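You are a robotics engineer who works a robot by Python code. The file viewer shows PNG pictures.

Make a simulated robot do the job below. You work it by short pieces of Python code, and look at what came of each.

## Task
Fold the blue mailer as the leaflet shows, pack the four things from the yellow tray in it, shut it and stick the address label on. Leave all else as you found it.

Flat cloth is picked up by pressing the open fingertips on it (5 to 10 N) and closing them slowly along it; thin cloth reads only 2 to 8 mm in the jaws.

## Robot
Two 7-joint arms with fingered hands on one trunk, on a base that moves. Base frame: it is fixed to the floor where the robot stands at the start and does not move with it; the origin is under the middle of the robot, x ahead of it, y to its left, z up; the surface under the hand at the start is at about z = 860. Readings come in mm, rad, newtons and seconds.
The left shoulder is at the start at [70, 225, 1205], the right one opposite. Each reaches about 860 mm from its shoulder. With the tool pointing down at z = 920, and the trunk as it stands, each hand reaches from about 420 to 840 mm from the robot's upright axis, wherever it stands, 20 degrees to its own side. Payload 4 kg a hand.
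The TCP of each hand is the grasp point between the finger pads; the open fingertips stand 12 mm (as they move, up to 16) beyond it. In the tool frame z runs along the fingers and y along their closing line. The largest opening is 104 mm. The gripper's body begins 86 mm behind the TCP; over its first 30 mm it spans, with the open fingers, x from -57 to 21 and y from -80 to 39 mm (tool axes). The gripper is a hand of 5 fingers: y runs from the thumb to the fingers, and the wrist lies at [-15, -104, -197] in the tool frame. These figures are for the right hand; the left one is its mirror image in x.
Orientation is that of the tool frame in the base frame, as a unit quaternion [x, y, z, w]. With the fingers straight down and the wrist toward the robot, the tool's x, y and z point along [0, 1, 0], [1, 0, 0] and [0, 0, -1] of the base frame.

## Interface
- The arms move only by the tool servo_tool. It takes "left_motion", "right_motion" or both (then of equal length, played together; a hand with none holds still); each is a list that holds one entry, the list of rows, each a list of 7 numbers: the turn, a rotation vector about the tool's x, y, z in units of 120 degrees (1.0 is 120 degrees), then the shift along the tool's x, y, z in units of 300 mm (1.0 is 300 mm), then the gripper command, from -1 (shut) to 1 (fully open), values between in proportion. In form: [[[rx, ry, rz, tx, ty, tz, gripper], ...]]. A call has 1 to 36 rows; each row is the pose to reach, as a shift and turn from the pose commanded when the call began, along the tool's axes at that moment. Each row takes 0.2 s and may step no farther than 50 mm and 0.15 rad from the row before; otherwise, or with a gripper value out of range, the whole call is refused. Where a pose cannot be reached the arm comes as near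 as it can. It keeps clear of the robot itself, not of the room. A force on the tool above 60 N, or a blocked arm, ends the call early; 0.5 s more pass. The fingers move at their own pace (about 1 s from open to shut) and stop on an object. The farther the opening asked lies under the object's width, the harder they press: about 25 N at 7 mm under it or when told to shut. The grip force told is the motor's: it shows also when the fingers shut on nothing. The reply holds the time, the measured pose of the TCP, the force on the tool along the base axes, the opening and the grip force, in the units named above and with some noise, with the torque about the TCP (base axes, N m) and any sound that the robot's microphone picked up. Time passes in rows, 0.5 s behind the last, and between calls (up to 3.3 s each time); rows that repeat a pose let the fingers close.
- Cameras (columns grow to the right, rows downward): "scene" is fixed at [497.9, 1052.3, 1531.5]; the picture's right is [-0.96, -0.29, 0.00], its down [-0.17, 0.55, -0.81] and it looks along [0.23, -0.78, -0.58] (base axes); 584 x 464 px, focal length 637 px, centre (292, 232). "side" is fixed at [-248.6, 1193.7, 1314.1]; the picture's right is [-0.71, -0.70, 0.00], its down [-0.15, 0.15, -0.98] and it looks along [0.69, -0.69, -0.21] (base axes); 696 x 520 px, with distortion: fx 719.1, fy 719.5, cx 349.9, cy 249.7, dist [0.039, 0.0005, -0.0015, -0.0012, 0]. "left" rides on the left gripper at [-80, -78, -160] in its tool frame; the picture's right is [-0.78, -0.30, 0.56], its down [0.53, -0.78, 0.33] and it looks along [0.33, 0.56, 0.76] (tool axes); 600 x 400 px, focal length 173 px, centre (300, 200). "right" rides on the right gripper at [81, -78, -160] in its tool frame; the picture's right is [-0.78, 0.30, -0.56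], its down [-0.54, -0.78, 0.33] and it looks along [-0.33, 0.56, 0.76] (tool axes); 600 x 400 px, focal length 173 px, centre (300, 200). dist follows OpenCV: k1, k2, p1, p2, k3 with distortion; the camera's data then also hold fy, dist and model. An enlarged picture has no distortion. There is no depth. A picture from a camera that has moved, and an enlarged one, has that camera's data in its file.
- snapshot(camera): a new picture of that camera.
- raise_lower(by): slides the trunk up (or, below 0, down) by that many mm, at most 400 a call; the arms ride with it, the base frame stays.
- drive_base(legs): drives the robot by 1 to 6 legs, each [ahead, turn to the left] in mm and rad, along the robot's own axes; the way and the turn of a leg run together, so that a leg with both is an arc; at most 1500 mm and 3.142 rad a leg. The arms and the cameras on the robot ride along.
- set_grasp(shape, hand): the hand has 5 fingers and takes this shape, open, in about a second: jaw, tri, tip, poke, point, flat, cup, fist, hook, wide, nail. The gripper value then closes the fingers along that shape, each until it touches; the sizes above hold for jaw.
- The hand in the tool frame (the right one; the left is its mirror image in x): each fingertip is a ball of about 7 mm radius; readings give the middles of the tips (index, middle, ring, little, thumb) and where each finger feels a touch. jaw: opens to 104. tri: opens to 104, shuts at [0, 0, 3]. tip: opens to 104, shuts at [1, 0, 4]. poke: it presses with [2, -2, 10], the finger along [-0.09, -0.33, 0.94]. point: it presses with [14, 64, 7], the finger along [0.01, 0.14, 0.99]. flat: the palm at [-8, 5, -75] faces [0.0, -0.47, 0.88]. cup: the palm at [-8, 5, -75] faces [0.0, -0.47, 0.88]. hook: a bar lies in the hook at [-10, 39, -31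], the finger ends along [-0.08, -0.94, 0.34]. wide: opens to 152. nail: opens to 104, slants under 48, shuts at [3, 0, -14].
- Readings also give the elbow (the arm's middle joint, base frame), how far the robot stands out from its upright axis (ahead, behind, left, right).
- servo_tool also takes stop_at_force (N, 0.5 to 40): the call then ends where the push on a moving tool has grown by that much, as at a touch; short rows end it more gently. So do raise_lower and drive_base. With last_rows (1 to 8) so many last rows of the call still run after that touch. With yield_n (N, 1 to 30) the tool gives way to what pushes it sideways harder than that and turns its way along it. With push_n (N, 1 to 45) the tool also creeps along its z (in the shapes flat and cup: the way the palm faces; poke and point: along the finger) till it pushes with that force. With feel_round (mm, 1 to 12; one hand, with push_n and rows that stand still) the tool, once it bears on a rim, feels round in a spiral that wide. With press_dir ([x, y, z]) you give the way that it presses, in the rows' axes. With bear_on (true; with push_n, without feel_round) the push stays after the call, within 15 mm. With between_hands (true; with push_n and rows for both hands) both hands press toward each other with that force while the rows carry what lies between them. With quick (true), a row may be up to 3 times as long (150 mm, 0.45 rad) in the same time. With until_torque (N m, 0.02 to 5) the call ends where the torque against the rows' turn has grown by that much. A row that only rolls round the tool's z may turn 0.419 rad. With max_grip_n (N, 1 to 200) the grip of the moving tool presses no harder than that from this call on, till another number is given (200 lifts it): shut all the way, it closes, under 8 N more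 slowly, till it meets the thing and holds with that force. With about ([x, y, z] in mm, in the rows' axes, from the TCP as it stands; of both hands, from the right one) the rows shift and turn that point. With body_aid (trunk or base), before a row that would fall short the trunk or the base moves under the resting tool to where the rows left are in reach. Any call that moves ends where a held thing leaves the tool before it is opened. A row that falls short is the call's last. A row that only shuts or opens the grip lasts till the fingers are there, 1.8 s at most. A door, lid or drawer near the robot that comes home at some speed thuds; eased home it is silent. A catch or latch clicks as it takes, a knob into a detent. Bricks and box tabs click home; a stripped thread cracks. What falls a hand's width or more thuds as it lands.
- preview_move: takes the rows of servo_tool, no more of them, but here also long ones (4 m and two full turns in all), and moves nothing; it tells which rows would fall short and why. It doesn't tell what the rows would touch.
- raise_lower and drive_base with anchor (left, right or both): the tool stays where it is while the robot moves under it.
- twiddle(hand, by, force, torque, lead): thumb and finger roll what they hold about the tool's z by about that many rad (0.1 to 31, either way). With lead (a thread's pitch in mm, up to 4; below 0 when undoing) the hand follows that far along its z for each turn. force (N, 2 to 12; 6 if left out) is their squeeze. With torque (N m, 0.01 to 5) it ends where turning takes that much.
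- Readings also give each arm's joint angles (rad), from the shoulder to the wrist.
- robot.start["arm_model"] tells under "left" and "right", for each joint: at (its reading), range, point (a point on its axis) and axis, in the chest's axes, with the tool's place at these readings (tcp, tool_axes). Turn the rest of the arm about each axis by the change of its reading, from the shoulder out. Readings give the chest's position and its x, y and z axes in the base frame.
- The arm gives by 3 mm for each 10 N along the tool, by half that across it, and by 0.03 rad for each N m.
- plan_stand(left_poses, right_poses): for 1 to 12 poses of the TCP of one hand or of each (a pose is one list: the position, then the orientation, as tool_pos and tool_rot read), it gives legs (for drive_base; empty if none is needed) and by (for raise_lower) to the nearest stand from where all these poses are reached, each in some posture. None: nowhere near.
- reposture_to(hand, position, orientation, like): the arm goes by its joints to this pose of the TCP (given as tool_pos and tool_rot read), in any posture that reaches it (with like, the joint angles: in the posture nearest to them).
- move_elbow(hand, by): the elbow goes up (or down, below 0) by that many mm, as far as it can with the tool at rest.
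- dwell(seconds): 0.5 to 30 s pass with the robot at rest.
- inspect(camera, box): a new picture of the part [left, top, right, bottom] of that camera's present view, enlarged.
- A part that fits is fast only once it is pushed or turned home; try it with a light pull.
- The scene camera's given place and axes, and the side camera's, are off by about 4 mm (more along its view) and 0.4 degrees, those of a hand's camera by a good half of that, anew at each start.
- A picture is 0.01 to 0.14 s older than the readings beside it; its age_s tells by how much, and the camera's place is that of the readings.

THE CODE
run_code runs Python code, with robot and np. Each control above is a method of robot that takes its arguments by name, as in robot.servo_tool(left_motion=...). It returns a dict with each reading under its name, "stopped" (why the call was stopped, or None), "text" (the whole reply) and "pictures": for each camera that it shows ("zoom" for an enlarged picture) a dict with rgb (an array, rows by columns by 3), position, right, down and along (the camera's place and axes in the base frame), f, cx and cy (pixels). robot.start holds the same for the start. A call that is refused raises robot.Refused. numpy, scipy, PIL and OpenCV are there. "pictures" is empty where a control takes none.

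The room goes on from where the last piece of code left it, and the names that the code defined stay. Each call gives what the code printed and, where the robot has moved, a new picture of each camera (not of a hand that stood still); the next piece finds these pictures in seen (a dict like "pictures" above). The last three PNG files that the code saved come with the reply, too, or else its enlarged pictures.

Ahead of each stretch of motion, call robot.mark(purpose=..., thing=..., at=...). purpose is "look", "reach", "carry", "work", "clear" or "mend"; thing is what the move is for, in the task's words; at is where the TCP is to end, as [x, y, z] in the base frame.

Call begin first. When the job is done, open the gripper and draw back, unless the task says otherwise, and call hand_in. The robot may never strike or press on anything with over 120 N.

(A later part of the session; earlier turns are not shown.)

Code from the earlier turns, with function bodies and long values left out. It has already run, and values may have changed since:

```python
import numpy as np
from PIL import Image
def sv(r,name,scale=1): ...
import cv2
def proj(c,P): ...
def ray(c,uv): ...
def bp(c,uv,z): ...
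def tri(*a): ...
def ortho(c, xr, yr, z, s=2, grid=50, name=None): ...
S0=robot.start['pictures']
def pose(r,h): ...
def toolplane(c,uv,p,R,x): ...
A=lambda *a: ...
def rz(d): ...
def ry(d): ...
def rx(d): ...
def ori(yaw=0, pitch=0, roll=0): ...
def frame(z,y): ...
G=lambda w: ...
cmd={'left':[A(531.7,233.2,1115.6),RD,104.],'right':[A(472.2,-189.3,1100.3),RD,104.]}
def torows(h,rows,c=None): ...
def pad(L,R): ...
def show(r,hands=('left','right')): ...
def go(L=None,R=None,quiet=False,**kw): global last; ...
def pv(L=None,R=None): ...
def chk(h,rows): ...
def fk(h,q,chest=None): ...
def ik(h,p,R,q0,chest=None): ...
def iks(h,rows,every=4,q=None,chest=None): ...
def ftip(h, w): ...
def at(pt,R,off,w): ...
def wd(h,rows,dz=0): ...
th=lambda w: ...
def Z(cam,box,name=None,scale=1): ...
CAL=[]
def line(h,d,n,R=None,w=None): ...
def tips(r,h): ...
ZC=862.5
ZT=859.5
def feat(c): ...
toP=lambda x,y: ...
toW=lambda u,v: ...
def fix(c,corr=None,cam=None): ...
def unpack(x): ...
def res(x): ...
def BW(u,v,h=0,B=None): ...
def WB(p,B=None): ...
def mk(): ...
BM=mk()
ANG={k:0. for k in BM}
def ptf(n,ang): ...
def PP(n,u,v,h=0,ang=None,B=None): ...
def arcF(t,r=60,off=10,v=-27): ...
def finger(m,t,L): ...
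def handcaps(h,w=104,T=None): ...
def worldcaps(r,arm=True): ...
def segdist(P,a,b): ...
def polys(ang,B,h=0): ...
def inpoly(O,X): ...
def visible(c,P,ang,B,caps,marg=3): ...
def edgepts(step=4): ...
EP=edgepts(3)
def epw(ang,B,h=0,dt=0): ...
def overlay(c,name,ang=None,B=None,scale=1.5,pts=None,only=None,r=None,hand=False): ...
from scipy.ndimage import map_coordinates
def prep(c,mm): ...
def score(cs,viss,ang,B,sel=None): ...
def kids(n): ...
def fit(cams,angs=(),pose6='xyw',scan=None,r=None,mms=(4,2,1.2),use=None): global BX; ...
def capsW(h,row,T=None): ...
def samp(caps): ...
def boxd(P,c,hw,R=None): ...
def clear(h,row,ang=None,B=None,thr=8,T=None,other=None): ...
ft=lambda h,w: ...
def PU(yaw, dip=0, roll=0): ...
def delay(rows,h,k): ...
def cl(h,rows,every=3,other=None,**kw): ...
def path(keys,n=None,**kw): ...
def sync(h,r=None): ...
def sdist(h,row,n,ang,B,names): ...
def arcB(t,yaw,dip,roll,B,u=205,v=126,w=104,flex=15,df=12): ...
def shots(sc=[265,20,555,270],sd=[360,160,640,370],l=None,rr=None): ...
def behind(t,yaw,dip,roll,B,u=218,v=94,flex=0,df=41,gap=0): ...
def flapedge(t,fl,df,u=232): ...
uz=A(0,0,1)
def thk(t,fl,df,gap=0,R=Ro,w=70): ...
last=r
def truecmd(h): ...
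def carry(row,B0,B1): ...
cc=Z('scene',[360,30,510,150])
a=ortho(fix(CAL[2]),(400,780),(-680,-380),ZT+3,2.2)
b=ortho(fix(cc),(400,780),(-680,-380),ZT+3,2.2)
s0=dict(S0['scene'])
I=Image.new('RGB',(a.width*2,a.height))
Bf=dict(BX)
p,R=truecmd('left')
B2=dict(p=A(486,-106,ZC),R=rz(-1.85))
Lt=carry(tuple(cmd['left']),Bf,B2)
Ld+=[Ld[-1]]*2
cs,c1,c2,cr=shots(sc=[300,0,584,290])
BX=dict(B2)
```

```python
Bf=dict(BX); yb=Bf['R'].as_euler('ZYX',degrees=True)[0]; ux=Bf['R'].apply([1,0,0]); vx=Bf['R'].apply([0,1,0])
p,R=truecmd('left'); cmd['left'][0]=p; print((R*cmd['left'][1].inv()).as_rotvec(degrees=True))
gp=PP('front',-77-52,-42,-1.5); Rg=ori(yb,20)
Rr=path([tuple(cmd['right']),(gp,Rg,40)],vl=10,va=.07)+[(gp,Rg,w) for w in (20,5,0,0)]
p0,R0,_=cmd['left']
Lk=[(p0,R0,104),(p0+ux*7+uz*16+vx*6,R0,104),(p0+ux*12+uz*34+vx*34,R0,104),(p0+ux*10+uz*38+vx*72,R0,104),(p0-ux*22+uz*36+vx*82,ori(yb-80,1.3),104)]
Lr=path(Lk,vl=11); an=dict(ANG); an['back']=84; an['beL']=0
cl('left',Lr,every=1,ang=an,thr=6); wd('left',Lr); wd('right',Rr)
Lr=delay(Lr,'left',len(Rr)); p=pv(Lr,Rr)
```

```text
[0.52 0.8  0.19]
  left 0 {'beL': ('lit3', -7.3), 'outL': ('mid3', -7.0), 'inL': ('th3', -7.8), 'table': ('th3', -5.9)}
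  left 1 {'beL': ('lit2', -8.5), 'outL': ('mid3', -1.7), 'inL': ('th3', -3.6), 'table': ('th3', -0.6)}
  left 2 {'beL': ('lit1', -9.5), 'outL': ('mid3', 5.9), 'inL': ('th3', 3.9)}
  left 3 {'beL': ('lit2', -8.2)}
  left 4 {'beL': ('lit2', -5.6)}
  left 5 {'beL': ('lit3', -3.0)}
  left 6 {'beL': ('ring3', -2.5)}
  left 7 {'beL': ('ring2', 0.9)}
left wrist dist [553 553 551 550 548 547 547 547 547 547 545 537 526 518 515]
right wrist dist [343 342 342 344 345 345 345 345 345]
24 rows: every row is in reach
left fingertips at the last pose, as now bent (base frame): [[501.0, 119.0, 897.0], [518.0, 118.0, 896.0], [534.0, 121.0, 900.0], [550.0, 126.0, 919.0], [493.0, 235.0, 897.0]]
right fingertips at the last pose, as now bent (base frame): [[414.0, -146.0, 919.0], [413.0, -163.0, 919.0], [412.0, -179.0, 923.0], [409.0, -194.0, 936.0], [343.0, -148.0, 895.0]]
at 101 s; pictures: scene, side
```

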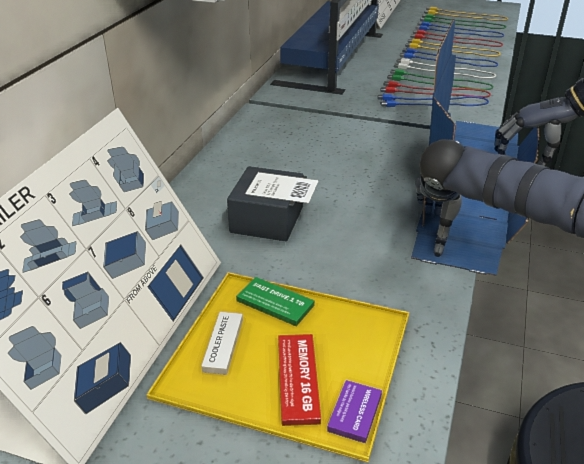

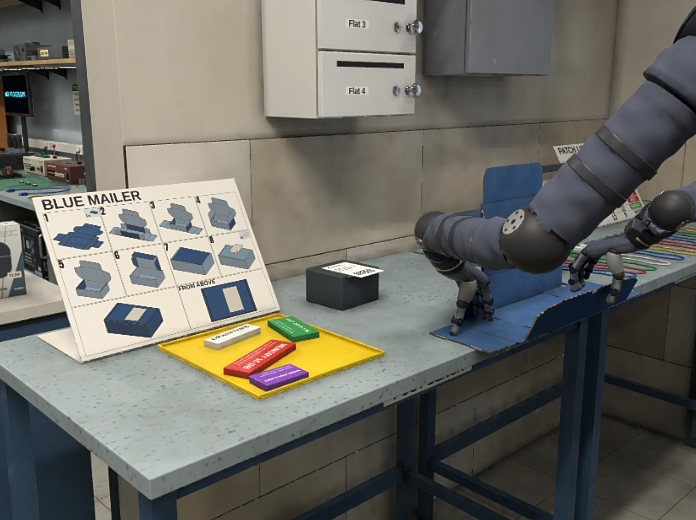

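```python
robot.mark(purpose='mend',thing='blue mailer: free the back ear from the left fingers',at=[float(x) for x in Lk[-1][0]])
r=go(Lr,Rr)
cs,c1,c2,cr=shots(sc=[300,0,584,290]); ANG.update(back=82,beL=0)
fit([cs,c1,c2,cr],['back','front','beL','dustL','lid'],pose6='xyw',mms=(7,4,2,1.2),scan={'back':(70,100)})
overlay(cs,'a.png'); overlay(c2,'b.png'); overlay(cr,'c.png')
```

```text
t 108.6 stopped: None
  left p [497.8 176.6 901.3] dp [-1.46  0.11  2.04] dR [0.3 0.2 0.1] F [-0.3, 0.6, 0.7] T [-0.02, -0.02, 0.01] w 96.5 gf 0.0 q [ 0.47  0.59 -0.64  1.42  1.33 -1.21 -1.14]
  right p [ 377.3 -149.5  911.5] dp [0.38 0.5  1.46] dR [-0.1  0.2  0.1] F [0.2, 0.2, 0.5] T [-0.06, -0.03, 0.01] w 3.2 gf 25.5 q [ 0.3   0.81 -1.42  2.14 -0.59 -1.34  1.64]
   | right_touch: [[7.9, 4.6, 3.8], [-12.5, 3.9, 3.0], [-26.8, 1.3, 0.1], -, [1.5, -0.9, 1.2]]
   | left joints allow a turn about the tool's z of: [2.269, -2.618]
   | right joints allow a turn about the tool's z of: [1.92, -1.92]
box [ 481.48 -114.1   862.5 ] [-6.09  0.    0.  ] {'front': np.float64(68.2), 'back': np.float64(80.1), 'lid': np.float64(-2.8), 'tuck': np.float64(4.0), 'beL': np.float64(0.9), 'dustL': np.float64(45.2)}
at 109 s; pictures: scene, right, left, side, a.png, b.png, c.png
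```

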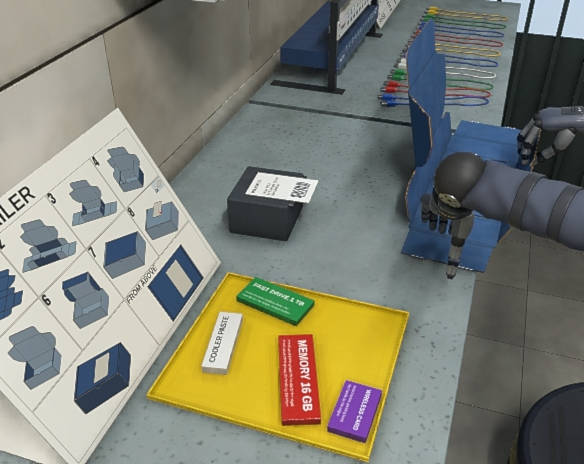

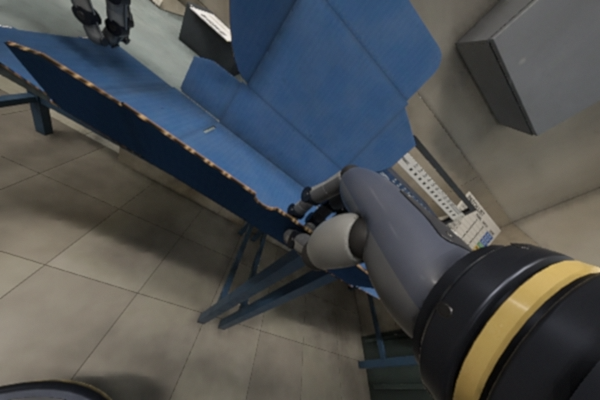

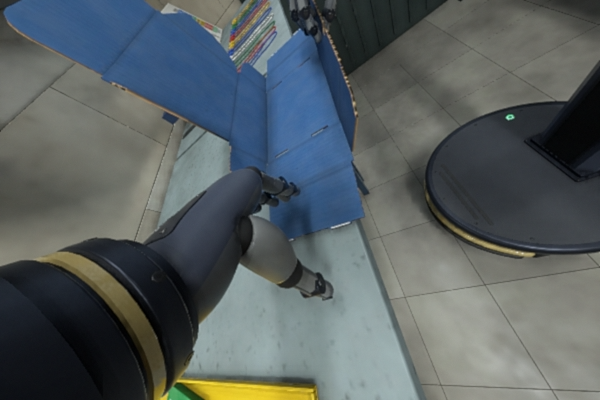

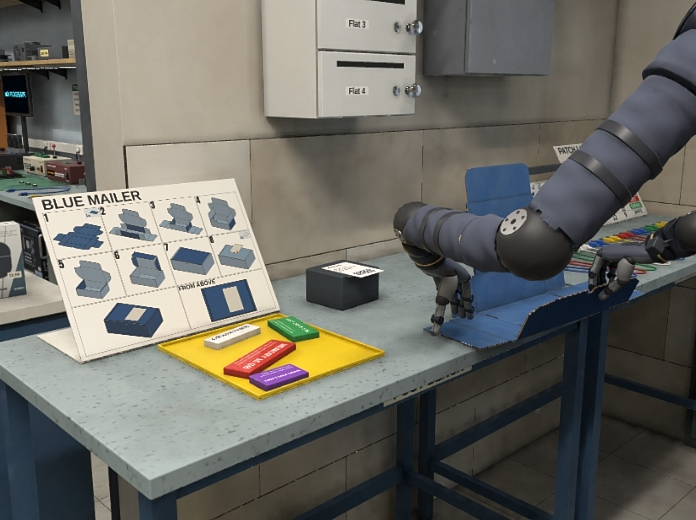

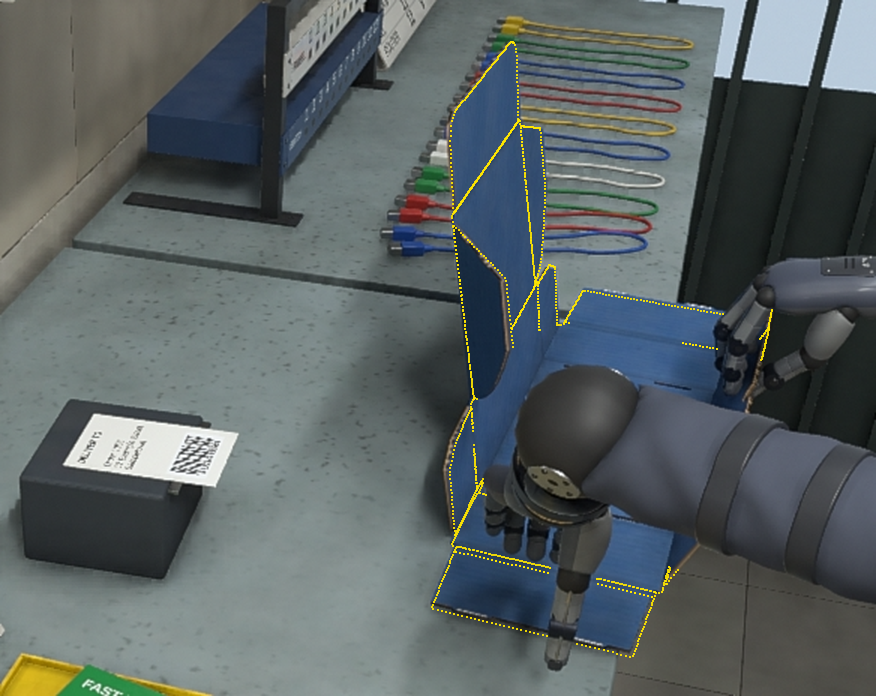

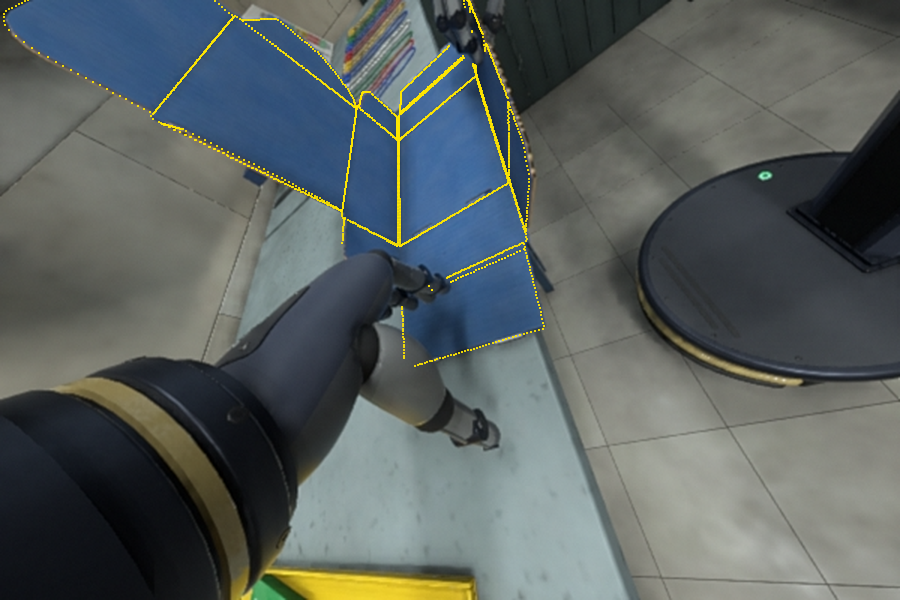

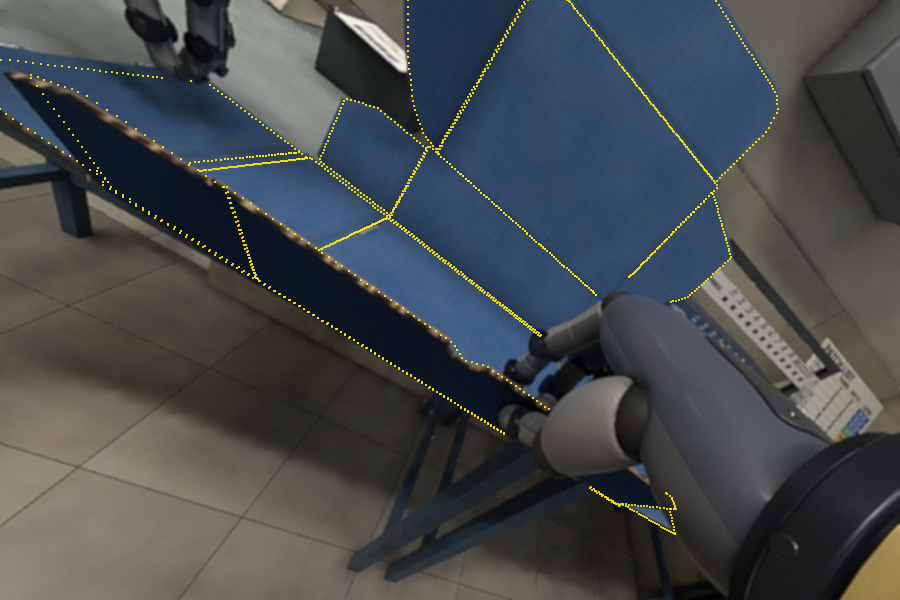

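```python
def boxaxes():
    global Bf,yb,ux,vx
    Bf=dict(BX); yb=Bf['R'].as_euler('ZYX',degrees=True)[0]; ux=Bf['R'].apply([1,0,0]); vx=Bf['R'].apply([0,1,0])
def safe(h,rows,ignore=(),thr=4,other=None,angs=None,B=None):
    ok=True
    for i,row in enumerate(rows):
        c=clear(h,row,ang=angs[i] if isinstance(angs,list) else angs,B=B,thr=thr,other=None if other is None else other[min(i,len(other)-1)])
        c={k:v for k,v in c.items() if k not in ignore and not(k=='hand' and v[2]>12)}
        if c: print('  !',h,i,c); ok=False
    return ok
def reach(L=None,R=None):
    L,R=pad(L,R); n=len(L or R); idx=np.unique(np.linspace(0,n-1,min(n,36)).round().astype(int)); a={}
    if L: a['left_motion']=torows('left',[L[i] for i in idx])
    if R: a['right_motion']=torows('right',[R[i] for i in idx])
    t=robot.preview_move(**a)['text'].split('\n')[0]; ok='every row is in reach' in t
    if not ok: print(t)
    return ok
boxaxes()
RLh=ori(yb-82,1.3); Lh=at(BW(6,32,8),RLh,ft('left',104),104)
Lk=[tuple(cmd['left']),(Lh[0]+vx*150-ux*14+uz*30,RLh,104),(Lh[0]+vx*25-ux*6+uz*22,RLh,104),Lh]
Lr=path(Lk,vl=24); Rn=[(*pose(last,'right'),3)]
ok=safe('left',Lr[:-3],other=Rn,thr=6) and safe('left',Lr[-3:],ignore=('base','outL','table'),other=Rn,thr=6) and reach(Lr); print(ok)
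def arcF(t,r=58,off=10.5,v=-40): return PP('front',-77-r,v,-off,{'front':t})
Fk=[tuple(cmd['right']),at(arcF(70,off=12),ori(yb,18),th(44),44),at(arcF(95),ori(yb,5),th(50),50),at(arcF(122),ori(yb,-2),th(50),50)]
print(clear('right',Fk[-1],ang=dict(ANG,front=122),other=Lh,thr=15),clear('left',Lh,ang=dict(ANG,front=122),thr=15))
if ok:
    robot.mark(purpose='reach',thing='blue mailer: hold the base with the left hand',at=[float(x) for x in Lh[0]])
    r=go(Lr,quiet=True); print(r['left_force'])
    r=go(L=[tuple(cmd['left'])]*4,push_n=22,bear_on=True); print([WB(x) for x in tips(r,'left')])
    cs,c1,c2,cr=shots(sc=[300,0,584,290]); fit([cs,c1,c2,cr],['back','front'],pose6='xyw',mms=(4,2,1.2)); overlay(c2,'b.png')
```

```text
True
{'front': ('th3', -0.3)} {'base': ('mid3', 0.7), 'front': ('th1', 7.1), 'feL': ('th1', 2.4), 'outL': ('th3', -0.5), 'table': ('th3', 2.5)}
[-0.2, 0.5, 1.5]
t 115.2 stopped: None
  left p [478.2 -26.7 871.7] dp [-0.39  0.64  6.95] dR [-0.6 -0.2 -0.3] F [-2.4, 3.5, 23.1] T [-0.36, -0.12, -0.16] w 94.2 gf 0.1 q [ 0.54  0.21 -0.85  1.29  1.07 -1.1  -0.97]
  right p [ 375.6 -149.9  911.3] dp [-1.32  0.1   1.26] dR [-0. -0.  0.] F [1.6, -3.8, 0.0] T [-0.04, -0.07, -0.01] w 1.1 gf 24.7 q [ 0.3   0.81 -1.42  2.14 -0.6  -1.34  1.65]
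   | left_mean force: [-2.2, 2.78, 16.4]
   | left_still pressing with: 22
   | left_touch: [-, [8.3, 60.4, 10.6], -, -, [-2.3, -66.2, 5.6]]
   | right_mean force: [1.33, -2.22, 0.03]
   | right_touch: [[5.9, 3.6, 4.1], [-10.7, 1.8, 3.6], [-27.4, 0.9, 0.6], -, [-0.5, -0.1, 0.9]]
   | left joints allow a turn about the tool's z of: [1.222, -1.396]
[array([-11.11,  28.71,   7.81]), array([ 6.04, 30.24,  8.47]), array([22.14, 30.5 , 11.66]), array([37.38, 37.44, 30.73]), array([-20.67, 147.25,   6.41])]
box [ 482.75 -119.29  862.5 ] [-6.88  0.    0.  ] {'front': np.float64(67.0), 'back': np.float64(80.0), 'lid': np.float64(-2.8), 'tuck': np.float64(4.0), 'beL': np.float64(0.9), 'dustL': np.float64(45.2)}
at 116 s; pictures: scene, left, side, b.png
```

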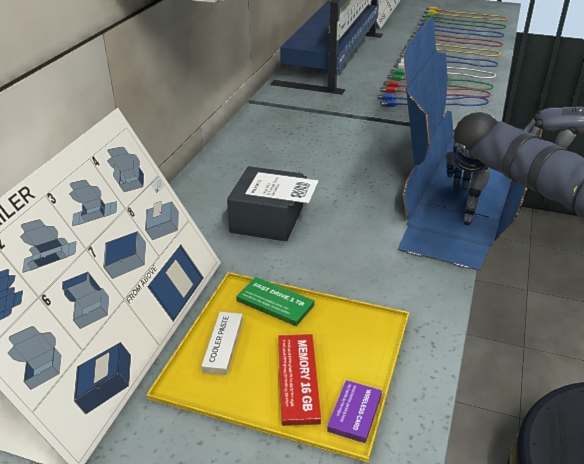

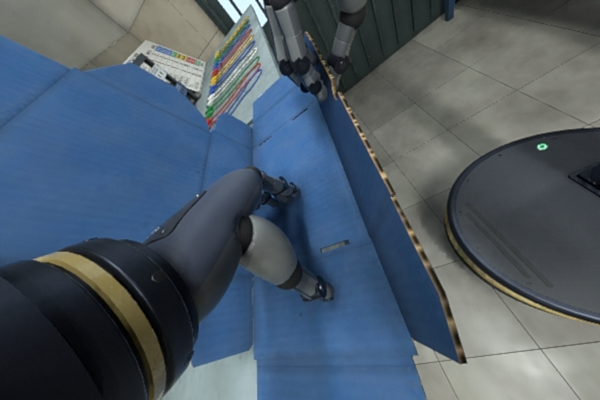

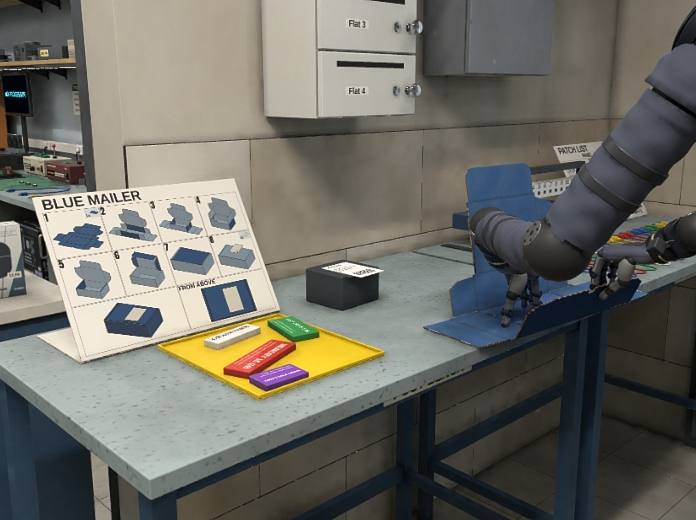

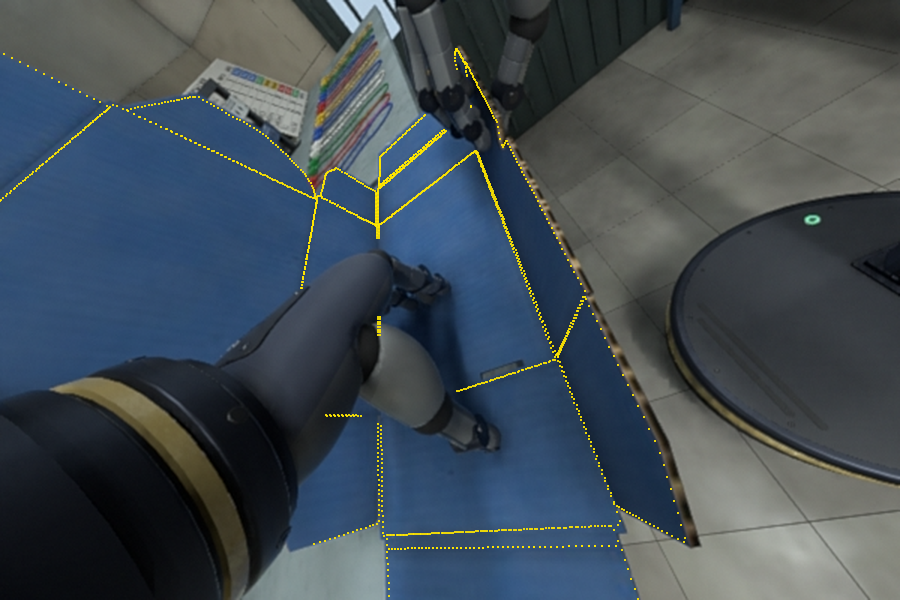

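```python
boxaxes(); Ln=[(*pose(last,'left'),95)]
Fk=[tuple(cmd['right']),at(arcF(70,off=12),ori(yb,18),th(44),44),at(arcF(95),ori(yb,5),th(50),50),at(arcF(122),ori(yb,-2),th(50),50)]
Fr=path(Fk,vl=11,va=.08); print(clear('right',Fk[-1],ang=dict(ANG,front=122),other=Ln[0],thr=15))
robot.mark(purpose='work',thing='blue mailer: crease the front wall to upright',at=[float(x) for x in Fk[-1][0]])
r=go(R=Fr+[Fr[-1]]*2)
cs,c1,c2,cr=shots(sc=[300,0,584,290]); ANG['front']=116
fit([cs,c1,c2,cr],['front','feL'],pose6='xyw',mms=(4,2,1.2),scan={'front':(103,125)}); overlay(c2,'b.png')
```

```text
{'front': ('th3', -0.3)}
t 118.9 stopped: None
  left p [478.1 -26.6 872.6] dp [-0.49  0.74  7.85] dR [-0.6 -0.2 -0.2] F [-1.3, 2.6, 19.3] T [-0.29, -0.11, 0.08] w 96.3 gf 0.0 q [ 0.54  0.2  -0.85  1.28  1.07 -1.1  -0.97]
  right p [ 453.2 -154.2  920.2] dp [-2.81  2.16  1.6 ] dR [ 0.  -0.2  0.4] F [-4.4, 0.5, -0.8] T [0.02, 0.01, -0.01] w 49.1 gf 0.1 q [ 0.57  0.74 -1.22  1.98  0.19 -1.33  1.34]
   | left_mean force: [-1.0, 3.64, 21.33]
   | left_still pressing with: 22
   | left_touch: [-, [9.2, 62.1, 11.7], -, -, [-2.7, -63.6, 7.0]]
   | right_mean force: [-4.21, 0.07, 0.13]
   | right_touch: [-, -, -, -, [-0.2, -27.7, 5.1]]
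   | right joints allow a turn about the tool's z of: [1.745, -4.189]
box [ 484.89 -119.89  862.5 ] [-6.31  0.    0.  ] {'front': np.float64(114.5), 'back': np.float64(80.0), 'lid': np.float64(-2.8), 'tuck': np.float64(4.0), 'feL': np.float64(-2.4), 'beL': np.float64(0.9), 'dustL': np.float64(45.2)}
at 119 s; pictures: scene, right, side, b.png
```

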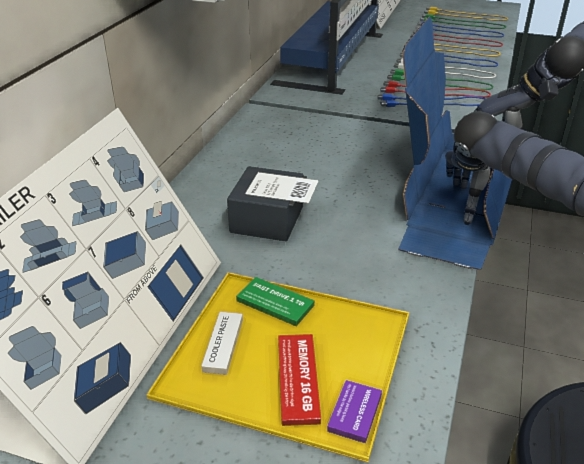

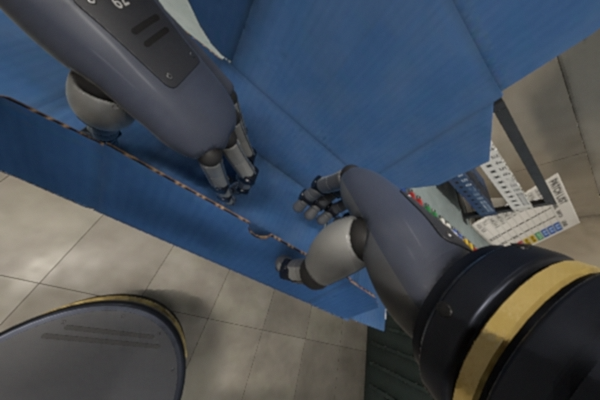

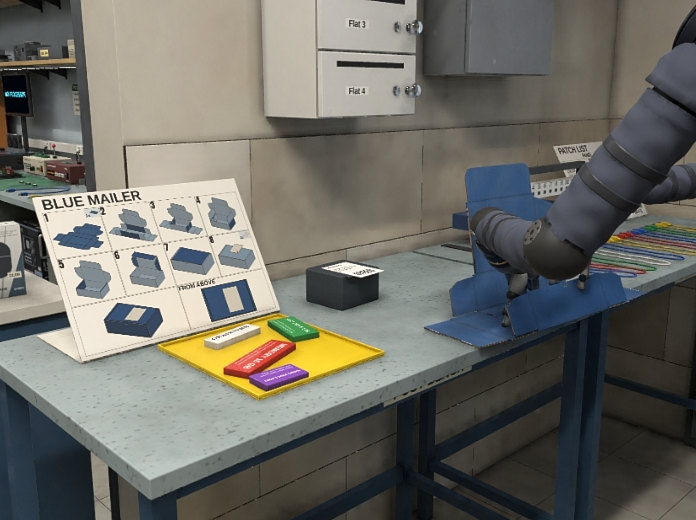

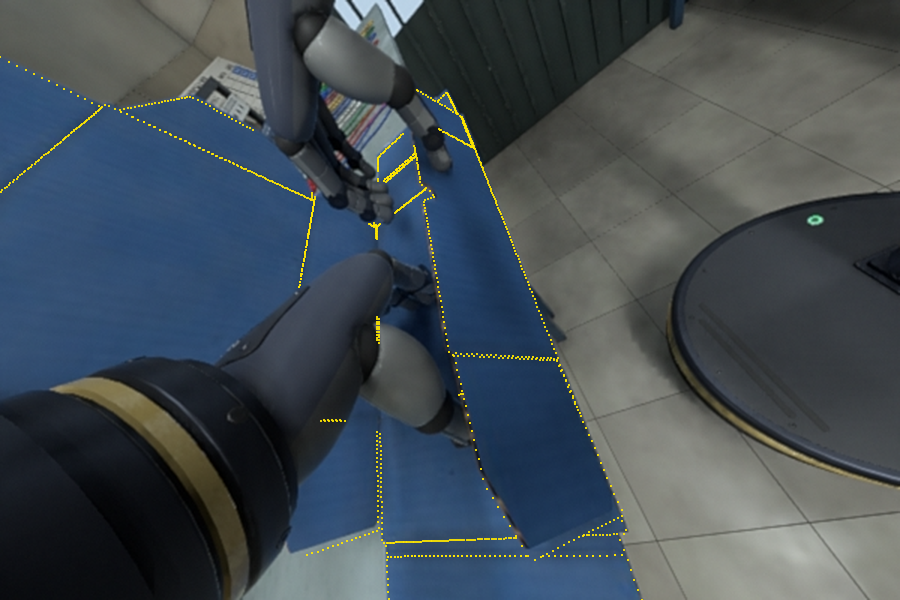

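```python
boxaxes()
F1=[(cmd['right'][0]+ux*2.6-uz*1.2,cmd['right'][1],50)]*2
an0=dict(ANG,front=87,feL=0)
def earF(e,s,psi,h=40,gap=0,w=50,pitch=0,fr=88,r=53):
    n='feR' if s<0 else 'feL'; an=dict(an0,front=fr); an[n]=e; hand='right' if s<0 else 'left'
    return at(PP(n,-77-h,s*(118+r),-10.7-gap,an),ori(yb-s*psi,pitch),ftip(hand,w)[1],w),an
Fk=[F1[-1],at(arcF(98),ori(yb,0),th(50),50),at(arcF(84,r=54,off=16,v=-52),ori(yb,0),th(50),50),earF(0,-1,4,gap=8,h=44,r=35)[0],earF(0,-1,8,gap=5)[0]]
F2=path(Fk,vl=18,va=.1)
E=[earF(e,-1,psi,fr=fr) for e,psi,fr in [(0,10,88),(30,30,91),(60,50,91),(90,68,89),(125,84,86)]]
for row,an in E: print(row[0].round(),clear('right',row,ang=an,other=Ln[0],thr=8))
F3=path([Fk[-1]]+[e[0] for e in E],vl=12,va=.11); wd('right',F2+F3)
ok=safe('right',F2[4:],angs=an0,thr=2,other=Ln) and reach(R=F1+F2+F3); print(ok)
if ok:
    robot.mark(purpose='work',thing='blue mailer: fold the right front ear in',at=[float(x) for x in F3[-1][0]])
    r=go(R=F1+F2+F3+[F3[-1]]*2)
    cs,c1,c2,cr=shots(sc=[300,0,584,290]); ANG.update(front=86,feL=0,feR=118)
    fit([cs,c1,c2,cr],['front','feR'],pose6='xyw',mms=(4,2,1.2),scan={'front':(75,98),'feR':(95,135)}); overlay(c2,'b.png'); overlay(cr,'c.png')
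```

```text
[ 410. -278.  905.] {'feR': ('th3', -0.1)}
[ 438. -268.  905.] {'feR': ('th3', -0.1)}
[ 456. -246.  904.] {'feR': ('th3', -0.1)}
[ 462. -216.  906.] {'feR': ('th3', -0.1)}
[ 451. -180.  908.] {'feR': ('th3', -0.1)}
right wrist dist [386 374 362 355 353 351 349 349 351 355 361 363 364 369 376 386 396 406 416 425 434 442 449 455 460 463 464 464 464]
True
t 128.8 stopped: None
  left p [478.3 -26.9 872.6] dp [-0.29  0.44  7.85] dR [-0.5 -0.2  0.3] F [-0.3, 1.7, 21.0] T [-0.31, -0.09, 0.13] w 94.9 gf 0.0 q [ 0.54  0.21 -0.85  1.29  1.06 -1.1  -0.96]
  right p [ 453.2 -180.2  908.9] dp [ 2.04 -0.11  0.54] dR [-0.1  0.1 -0.1] F [0.2, -0.8, 0.3] T [0.0, -0.02, 0.01] w 49.1 gf 0.0 q [ 1.07  0.93 -1.72  1.66  1.76 -0.56 -0.91]
   | left_mean force: [-0.5, 2.65, 21.62]
   | left_still pressing with: 22
   | left_touch: [-, [8.6, 61.8, 12.9], -, -, [-4.0, -66.3, 6.6]]
   | right_mean force: [0.1, -1.24, 0.22]
   | right_touch: [-, -, -, -, [4.0, -26.2, 3.8]]
   | right joints allow a turn about the tool's z of: [0.175, -2.793]
box [ 484.94 -122.55  862.5 ] [-6.05  0.    0.  ] {'front': np.float64(80.8), 'back': np.float64(80.0), 'lid': np.float64(-2.8), 'tuck': np.float64(4.0), 'beL': np.float64(0.9), 'dustL': np.float64(45.2), 'feR': np.float64(123.2)}
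at 129 s; pictures: scene, right, side, b.png, c.png
```

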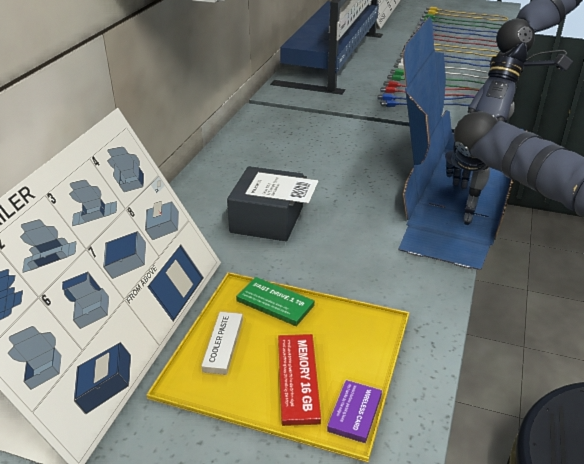

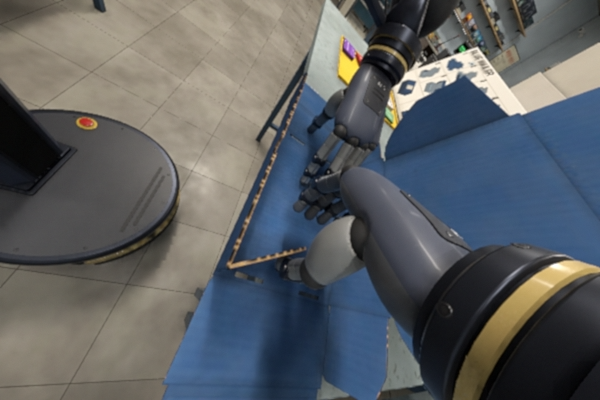

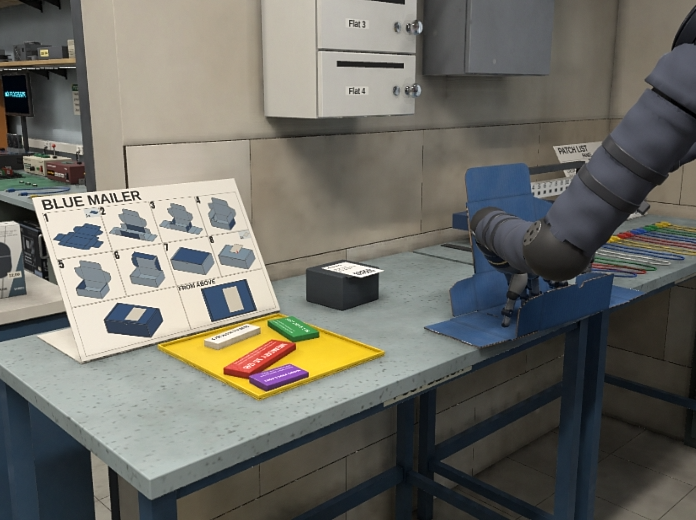

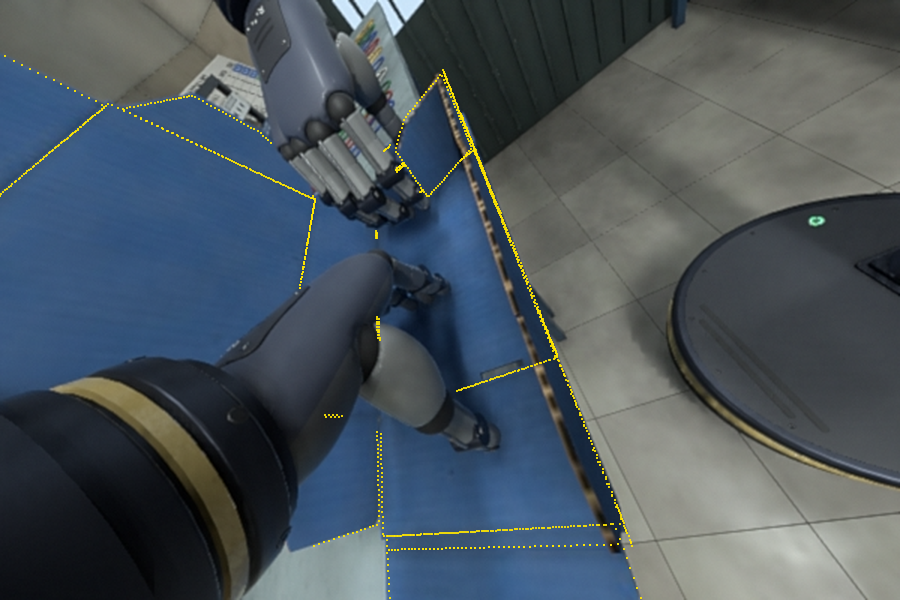

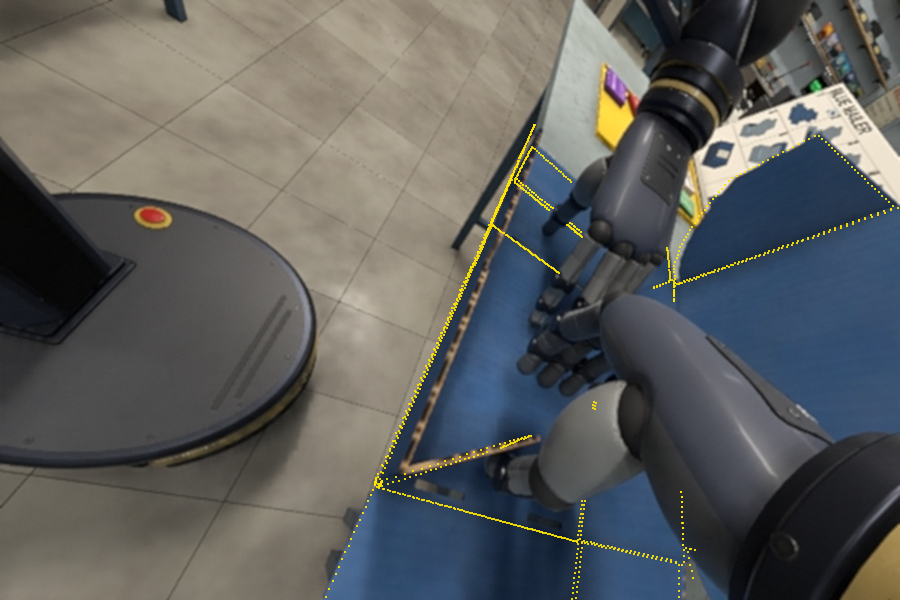

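```python
# free edges only (creases count little), plus a ridge term for the brown card edge
def _iscrease(e):
    n,u,v=e[0],e[1],e[2]
    for m in BM:
        if m!=n and (BM[m][0]==n or BM[n][0]==m):
            O=np.array(BM[m][3],float)
            if min(segdist(np.array([[u,v]]),O[i],O[(i+1)%len(O)])[0] for i in range(len(O)))<1.6: return True
    return False
EPc=np.array([_iscrease(e) for e in EP]); EPw=np.where(EPc,0.25,1.0)
def prep(c,mm):
    c=fix(c); dist=max(np.linalg.norm(BX['p']+A(0,0,40)-c['position']),150); k=c['f']/dist; sg=max(mm*k,0.9)
    im=np.log(c['rgb'].astype(np.float32)+25); f=np.stack([im.mean(-1),1.5*(im[...,2]-im[...,0])],-1)
    t=im[...,0]-im[...,2]; d=int(max(5,9*k))|1; t=cv2.morphologyEx(np.clip(t,0.05,0.6),cv2.MORPH_TOPHAT,np.ones((d,d),np.uint8))
    t=cv2.GaussianBlur(np.clip(t-0.06,0,0.25),(0,0),sg); c['tan']=t*max(1,mm/1.5)
    f=cv2.GaussianBlur(f,(0,0),sg); c['gx']=np.gradient(f,axis=1)*sg; c['gy']=np.gradient(f,axis=0)*sg; return c
def score(cs,viss,ang,B,sel=None):
    P=epw(ang,B,-1.5); P2=epw(ang,B,-1.5,1.); tot=0
    for c,v in zip(cs,viss):
        m=v if sel is None else v&sel
        if not m.any(): continue
        a=proj(c,P[m]); t=proj(c,P2[m])-a; t/=np.linalg.norm(t,axis=1)[:,None]+1e-9; co=[a[:,1]-.5,a[:,0]-.5]; g=0; gt=0
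        for k in range(2):
            gx=map_coordinates(c['gx'][...,k],co,order=1); gy=map_coordinates(c['gy'][...,k],co,order=1)
            g=g+(gx*t[:,1]-gy*t[:,0])**2; gt=gt+(gx*t[:,0]+gy*t[:,1])**2
        x=np.maximum(np.sqrt(g)-np.sqrt(gt),0); y=map_coordinates(c['tan'],co,order=1)
        tot+=(EPw[m]*(x/(x+0.06))).sum()+2*((~EPc[m])*y/(y+0.05)).sum()
    return tot
ANG.update(front=88,feR=118)
fit([cs,c1,c2,cr],['front','feR','back'],pose6='xyw',mms=(3,1.5,1.0),scan={'front':(76,98),'feR':(100,135)}); overlay(cr,'c.png'); boxaxes()
def pdist(h,row,n,ang,B=None):
    B=B or BX; P,rad,N=samp(capsW(h,row)); R,t=ptf(n,ang); Q=(B['R'].inv().apply(P-B['p'])-t)@R; O=np.array(BM[n][3],float)
    d2=np.min([segdist(Q[:,:2],O[i],O[(i+1)%len(O)]) for i in range(len(O))],0); d2[inpoly(O,Q[:,:2])]=0
    d=np.hypot(d2,np.maximum(abs(Q[:,2]+1.5)-1.5,0))-rad; i=d.argmin(); return d[i],N[i],Q[i]
def touch(h,R,w,off,n,u,v,ang,gap=0,side=-1,B=None):
    """put tool point 'off' over panel point (u,v), as near as the hand's shape lets it"""
    z=70.
    for it in range(40):
        row=at(PP(n,u,v,side*z,ang,B),R,off,w); d,nm,Q=pdist(h,row,n,ang,B)
        if d-gap<0.15: break
        z-=max(d-gap,0.1)*0.9
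    return row,nm,Q
def wdist(h,row):
    s=1 if h=='right' else -1; sh=np.array(last['chest position'])+np.array(last['chest axes']).T@A(69.8,-225*s,0)
    return np.linalg.norm(row[0]+row[1].apply([-15*s,-104,-197])-sh)
an1=dict(ANG,feR=92); IDX0=A(6,7,4)
for e,opts in [(0,[(y,p,ro) for y in(62,72,82) for p in (45,55) for ro in (0,25,50)]),(60,[(y,p,ro) for y in(62,75) for p in (45,55) for ro in (0,25)]),(123,[(y,p,ro) for y in(50,62,75) for p in (45,55) for ro in (0,25)])]:
    for y,p,ro in opts:
        an=dict(an1,beR=e); R=PU(yb+y,90-p,-180+ro)
        row,nm,Q=touch('right',R,0,IDX0,'beR',77+42,-118-50,an)
        c=clear('right',row,ang=an,thr=8,other=Ln[0]); c.pop('beR',0)
        print(e,y,p,ro,nm,Q[:2].round(),int(wdist('right',row)),c)
```

```text
box [ 483.6  -122.11  862.5 ] [-6.34  0.    0.  ] {'front': np.float64(87.4), 'back': np.float64(79.4), 'lid': np.float64(-2.8), 'tuck': np.float64(4.0), 'beL': np.float64(0.9), 'dustL': np.float64(45.2), 'feR': np.float64(124.4)}
0 62 45 0 idx2 [ 147. -174.] 625 {}
0 62 45 25 th2 [ 113. -196.] 597 {}
0 62 45 50 th2 [ 123. -198.] 569 {}
0 62 55 0 idx2 [ 149. -180.] 653 {}
0 62 55 25 th2 [ 108. -199.] 623 {}
0 62 55 50 th2 [ 115. -199.] 593 {}
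0 72 45 0 idx2 [ 147. -174.] 654 {}
0 72 45 25 th2 [ 112. -196.] 620 {}
0 72 45 50 th2 [ 120. -199.] 587 {}
0 72 55 0 idx2 [ 145. -179.] 680 {}
0 72 55 25 th2 [ 106. -195.] 647 {}
0 72 55 50 th2 [ 112. -196.] 612 {}
0 82 45 0 idx2 [ 148. -175.] 682 {}
0 82 45 25 th2 [ 113. -199.] 644 {}
0 82 45 50 th2 [ 116. -197.] 609 {}
0 82 55 0 idx2 [ 146. -180.] 708 {}
0 82 55 25 th2 [ 107. -197.] 671 {}
0 82 55 50 th2 [ 111. -197.] 635 {}
60 62 45 0 idx2 [ 135. -173.] 575 {}
60 62 45 25 idx3 [ 119. -168.] 538 {}
60 62 55 0 idx2 [ 134. -175.] 602 {}
60 62 55 25 idx3 [ 119. -168.] 568 {}
60 75 45 0 idx2 [ 135. -173.] 612 {}
60 75 45 25 idx3 [ 119. -168.] 574 {}
60 75 55 0 idx3 [ 119. -168.] 638 {}
60 75 55 25 idx3 [ 119. -168.] 603 {}
123 50 45 0 idx3 [ 119. -168.] 518 {}
123 50 45 25 idx3 [ 119. -168.] 488 {'feR': ('th2', 3.7)}
123 50 55 0 idx3 [ 119. -168.] 547 {}
123 50 55 25 idx3 [ 119. -168.] 518 {'feR': ('th2', 3.4)}
123 62 45 0 mid2 [ 140. -154.] 549 {}
123 62 45 25 idx3 [ 119. -168.] 516 {}
123 62 55 0 mid3 [ 122. -151.] 578 {}
123 62 55 25 idx3 [ 119. -168.] 545 {}
123 75 45 0 ring2 [ 145. -140.] 584 {'dustR': ('lit2', 7.1)}
123 75 45 25 mid2 [ 134. -149.] 549 {}
123 75 55 0 ring3 [ 128. -137.] 612 {'back': ('lit3', 7.3), 'dustR': ('lit2', 7.7)}
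123 75 55 25 mid3 [ 116. -151.] 579 {}
at 129 s; pictures: c.png
```

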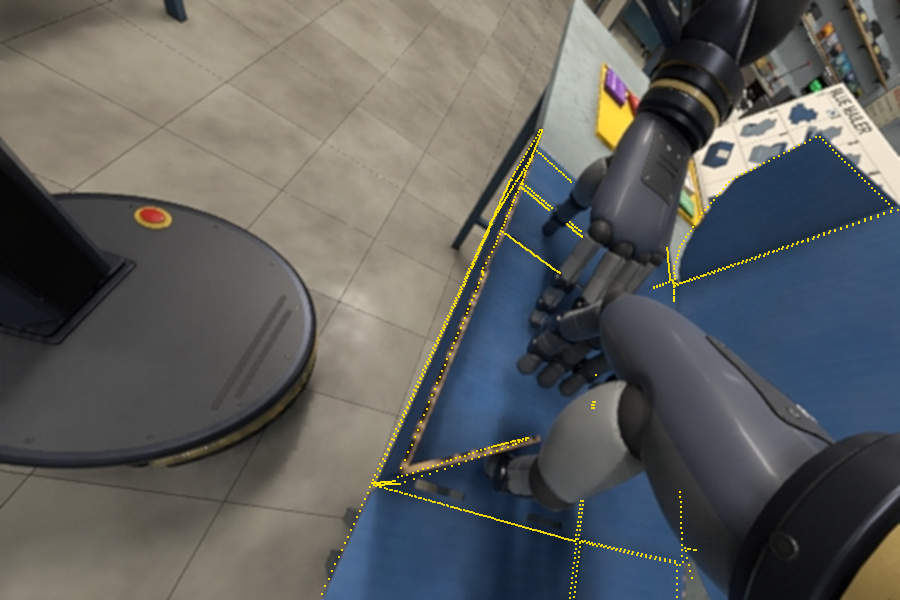

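```python
an1=dict(ANG,feR=93); an0=dict(an1)
def earB(e,y,p,ro,gap=0,bk=None,s=-1,h=42,r=50):
    n='beR' if s<0 else 'beL'; hand='right' if s<0 else 'left'; an=dict(an1); an[n]=e
    if bk: an['back']=bk
    R=PU(yb-s*y,90-p,s*(180-ro)); row,nm,Q=touch(hand,R,0,IDX0*A(-s,1,1),n,77+h,s*(118+r),an,gap=gap); return row,an
b0,_=earB(0,62,45,20,gap=8)
e1=earF(88,-1,74,gap=5,fr=87.5)[0]
Rm=PU(yb+55,50,-165)
Tk=[tuple(cmd['right']),e1,(e1[0]+uz*52-vx*6,ori(yb+68,14),44),at(BW(35,-190,92),PU(yb+58,58,-172),IDX0,10),at(BW(88,-212,74),Rm,IDX0,0),(b0[0]-vx*26+ux*6+uz*8,PU(yb+58,47,-162),0),b0]
T=path(Tk,vl=22,va=.12)
E=[earB(e,y,p,ro,bk=bk) for e,y,p,ro,bk in [(0,63,45,20,80),(30,64,45,20,84),(60,62,45,20,84),(92,57,45,18,81),(125,50,45,14,78)]]
for row,an in E: print(WB(row[0]).round(),clear('right',row,ang=an,other=Ln[0],thr=8))
F3=path([b0]+[e[0] for e in E],vl=12,va=.11); wd('right',T+F3)
ok=safe('right',T[:4],angs=an1,thr=3,other=Ln,ignore=('feR',)) and safe('right',T[4:],angs=an1,thr=2,other=Ln) and reach(R=T+F3); print(ok)
if ok:
    robot.mark(purpose='work',thing='blue mailer: fold the right back ear in',at=[float(x) for x in F3[-1][0]])
    r=go(R=T+F3+[F3[-1]]*2)
    cs,c1,c2,cr=shots(sc=[300,0,584,290]); ANG.update(feR=93,beR=118)
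    fit([cs,c1,c2,cr],['front','feR','back','beR'],pose6='xyw',mms=(3,1.5,1.0),scan={'feR':(75,110),'beR':(95,135)}); overlay(c2,'b.png'); overlay(cr,'c.png')
```

```text
[ 112. -177.   33.] {'beR': ('th2', 0.1)}
[  65. -176.   40.] {'beR': ('th3', 0.0)}
[  42. -161.   42.] {'beR': ('idx3', 0.1)}
[  32. -136.   46.] {'beR': ('idx3', 0.1)}
[  37. -107.   48.] {'beR': ('idx3', 0.1)}
right wrist dist [462 461 460 457 444 433 435 445 460 477 495 511 530 551 572 595 607 611 611 611 610 608 601 594 586 579 571 561 550 539 528 518 511 506 503 503]
True
t 139.5 stopped: None
  left p [479.4 -27.3 872.5] dp [0.81 0.04 7.75] dR [-0.4 -0.2  0.2] F [-1.7, 2.9, 22.3] T [-0.22, -0.08, 0.08] w 94.7 gf 0.1 q [ 0.54  0.2  -0.85  1.29  1.06 -1.1  -0.97]
  right p [ 509.3 -232.8  910.5] dp [ 0.3  -0.12  0.17] dR [-0.   0.2  0.2] F [-1.3, -1.5, 0.7] T [0.04, 0.0, -0.01] w 0.0 gf 25.0 q [-0.1   0.56 -0.21  1.46  2.35 -0.51 -1.74]
   | left_mean force: [-0.68, 2.43, 22.87]
   | left_still pressing with: 22
   | left_touch: [-, [9.0, 61.6, 11.1], -, -, [-3.2, -66.3, 7.2]]
   | right_mean force: [-0.57, -1.21, -0.12]
   | right joints allow a turn about the tool's z of: [1.222, -2.793]
box [ 482.87 -120.86  862.5 ] [-6.47  0.    0.  ] {'front': np.float64(85.2), 'back': np.float64(84.1), 'lid': np.float64(-2.8), 'tuck': np.float64(4.0), 'beL': np.float64(0.9), 'dustL': np.float64(45.2), 'feR': np.float64(96.4), 'beR': np.float64(122.0)}
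at 140 s; pictures: scene, right, side, b.png, c.png
```

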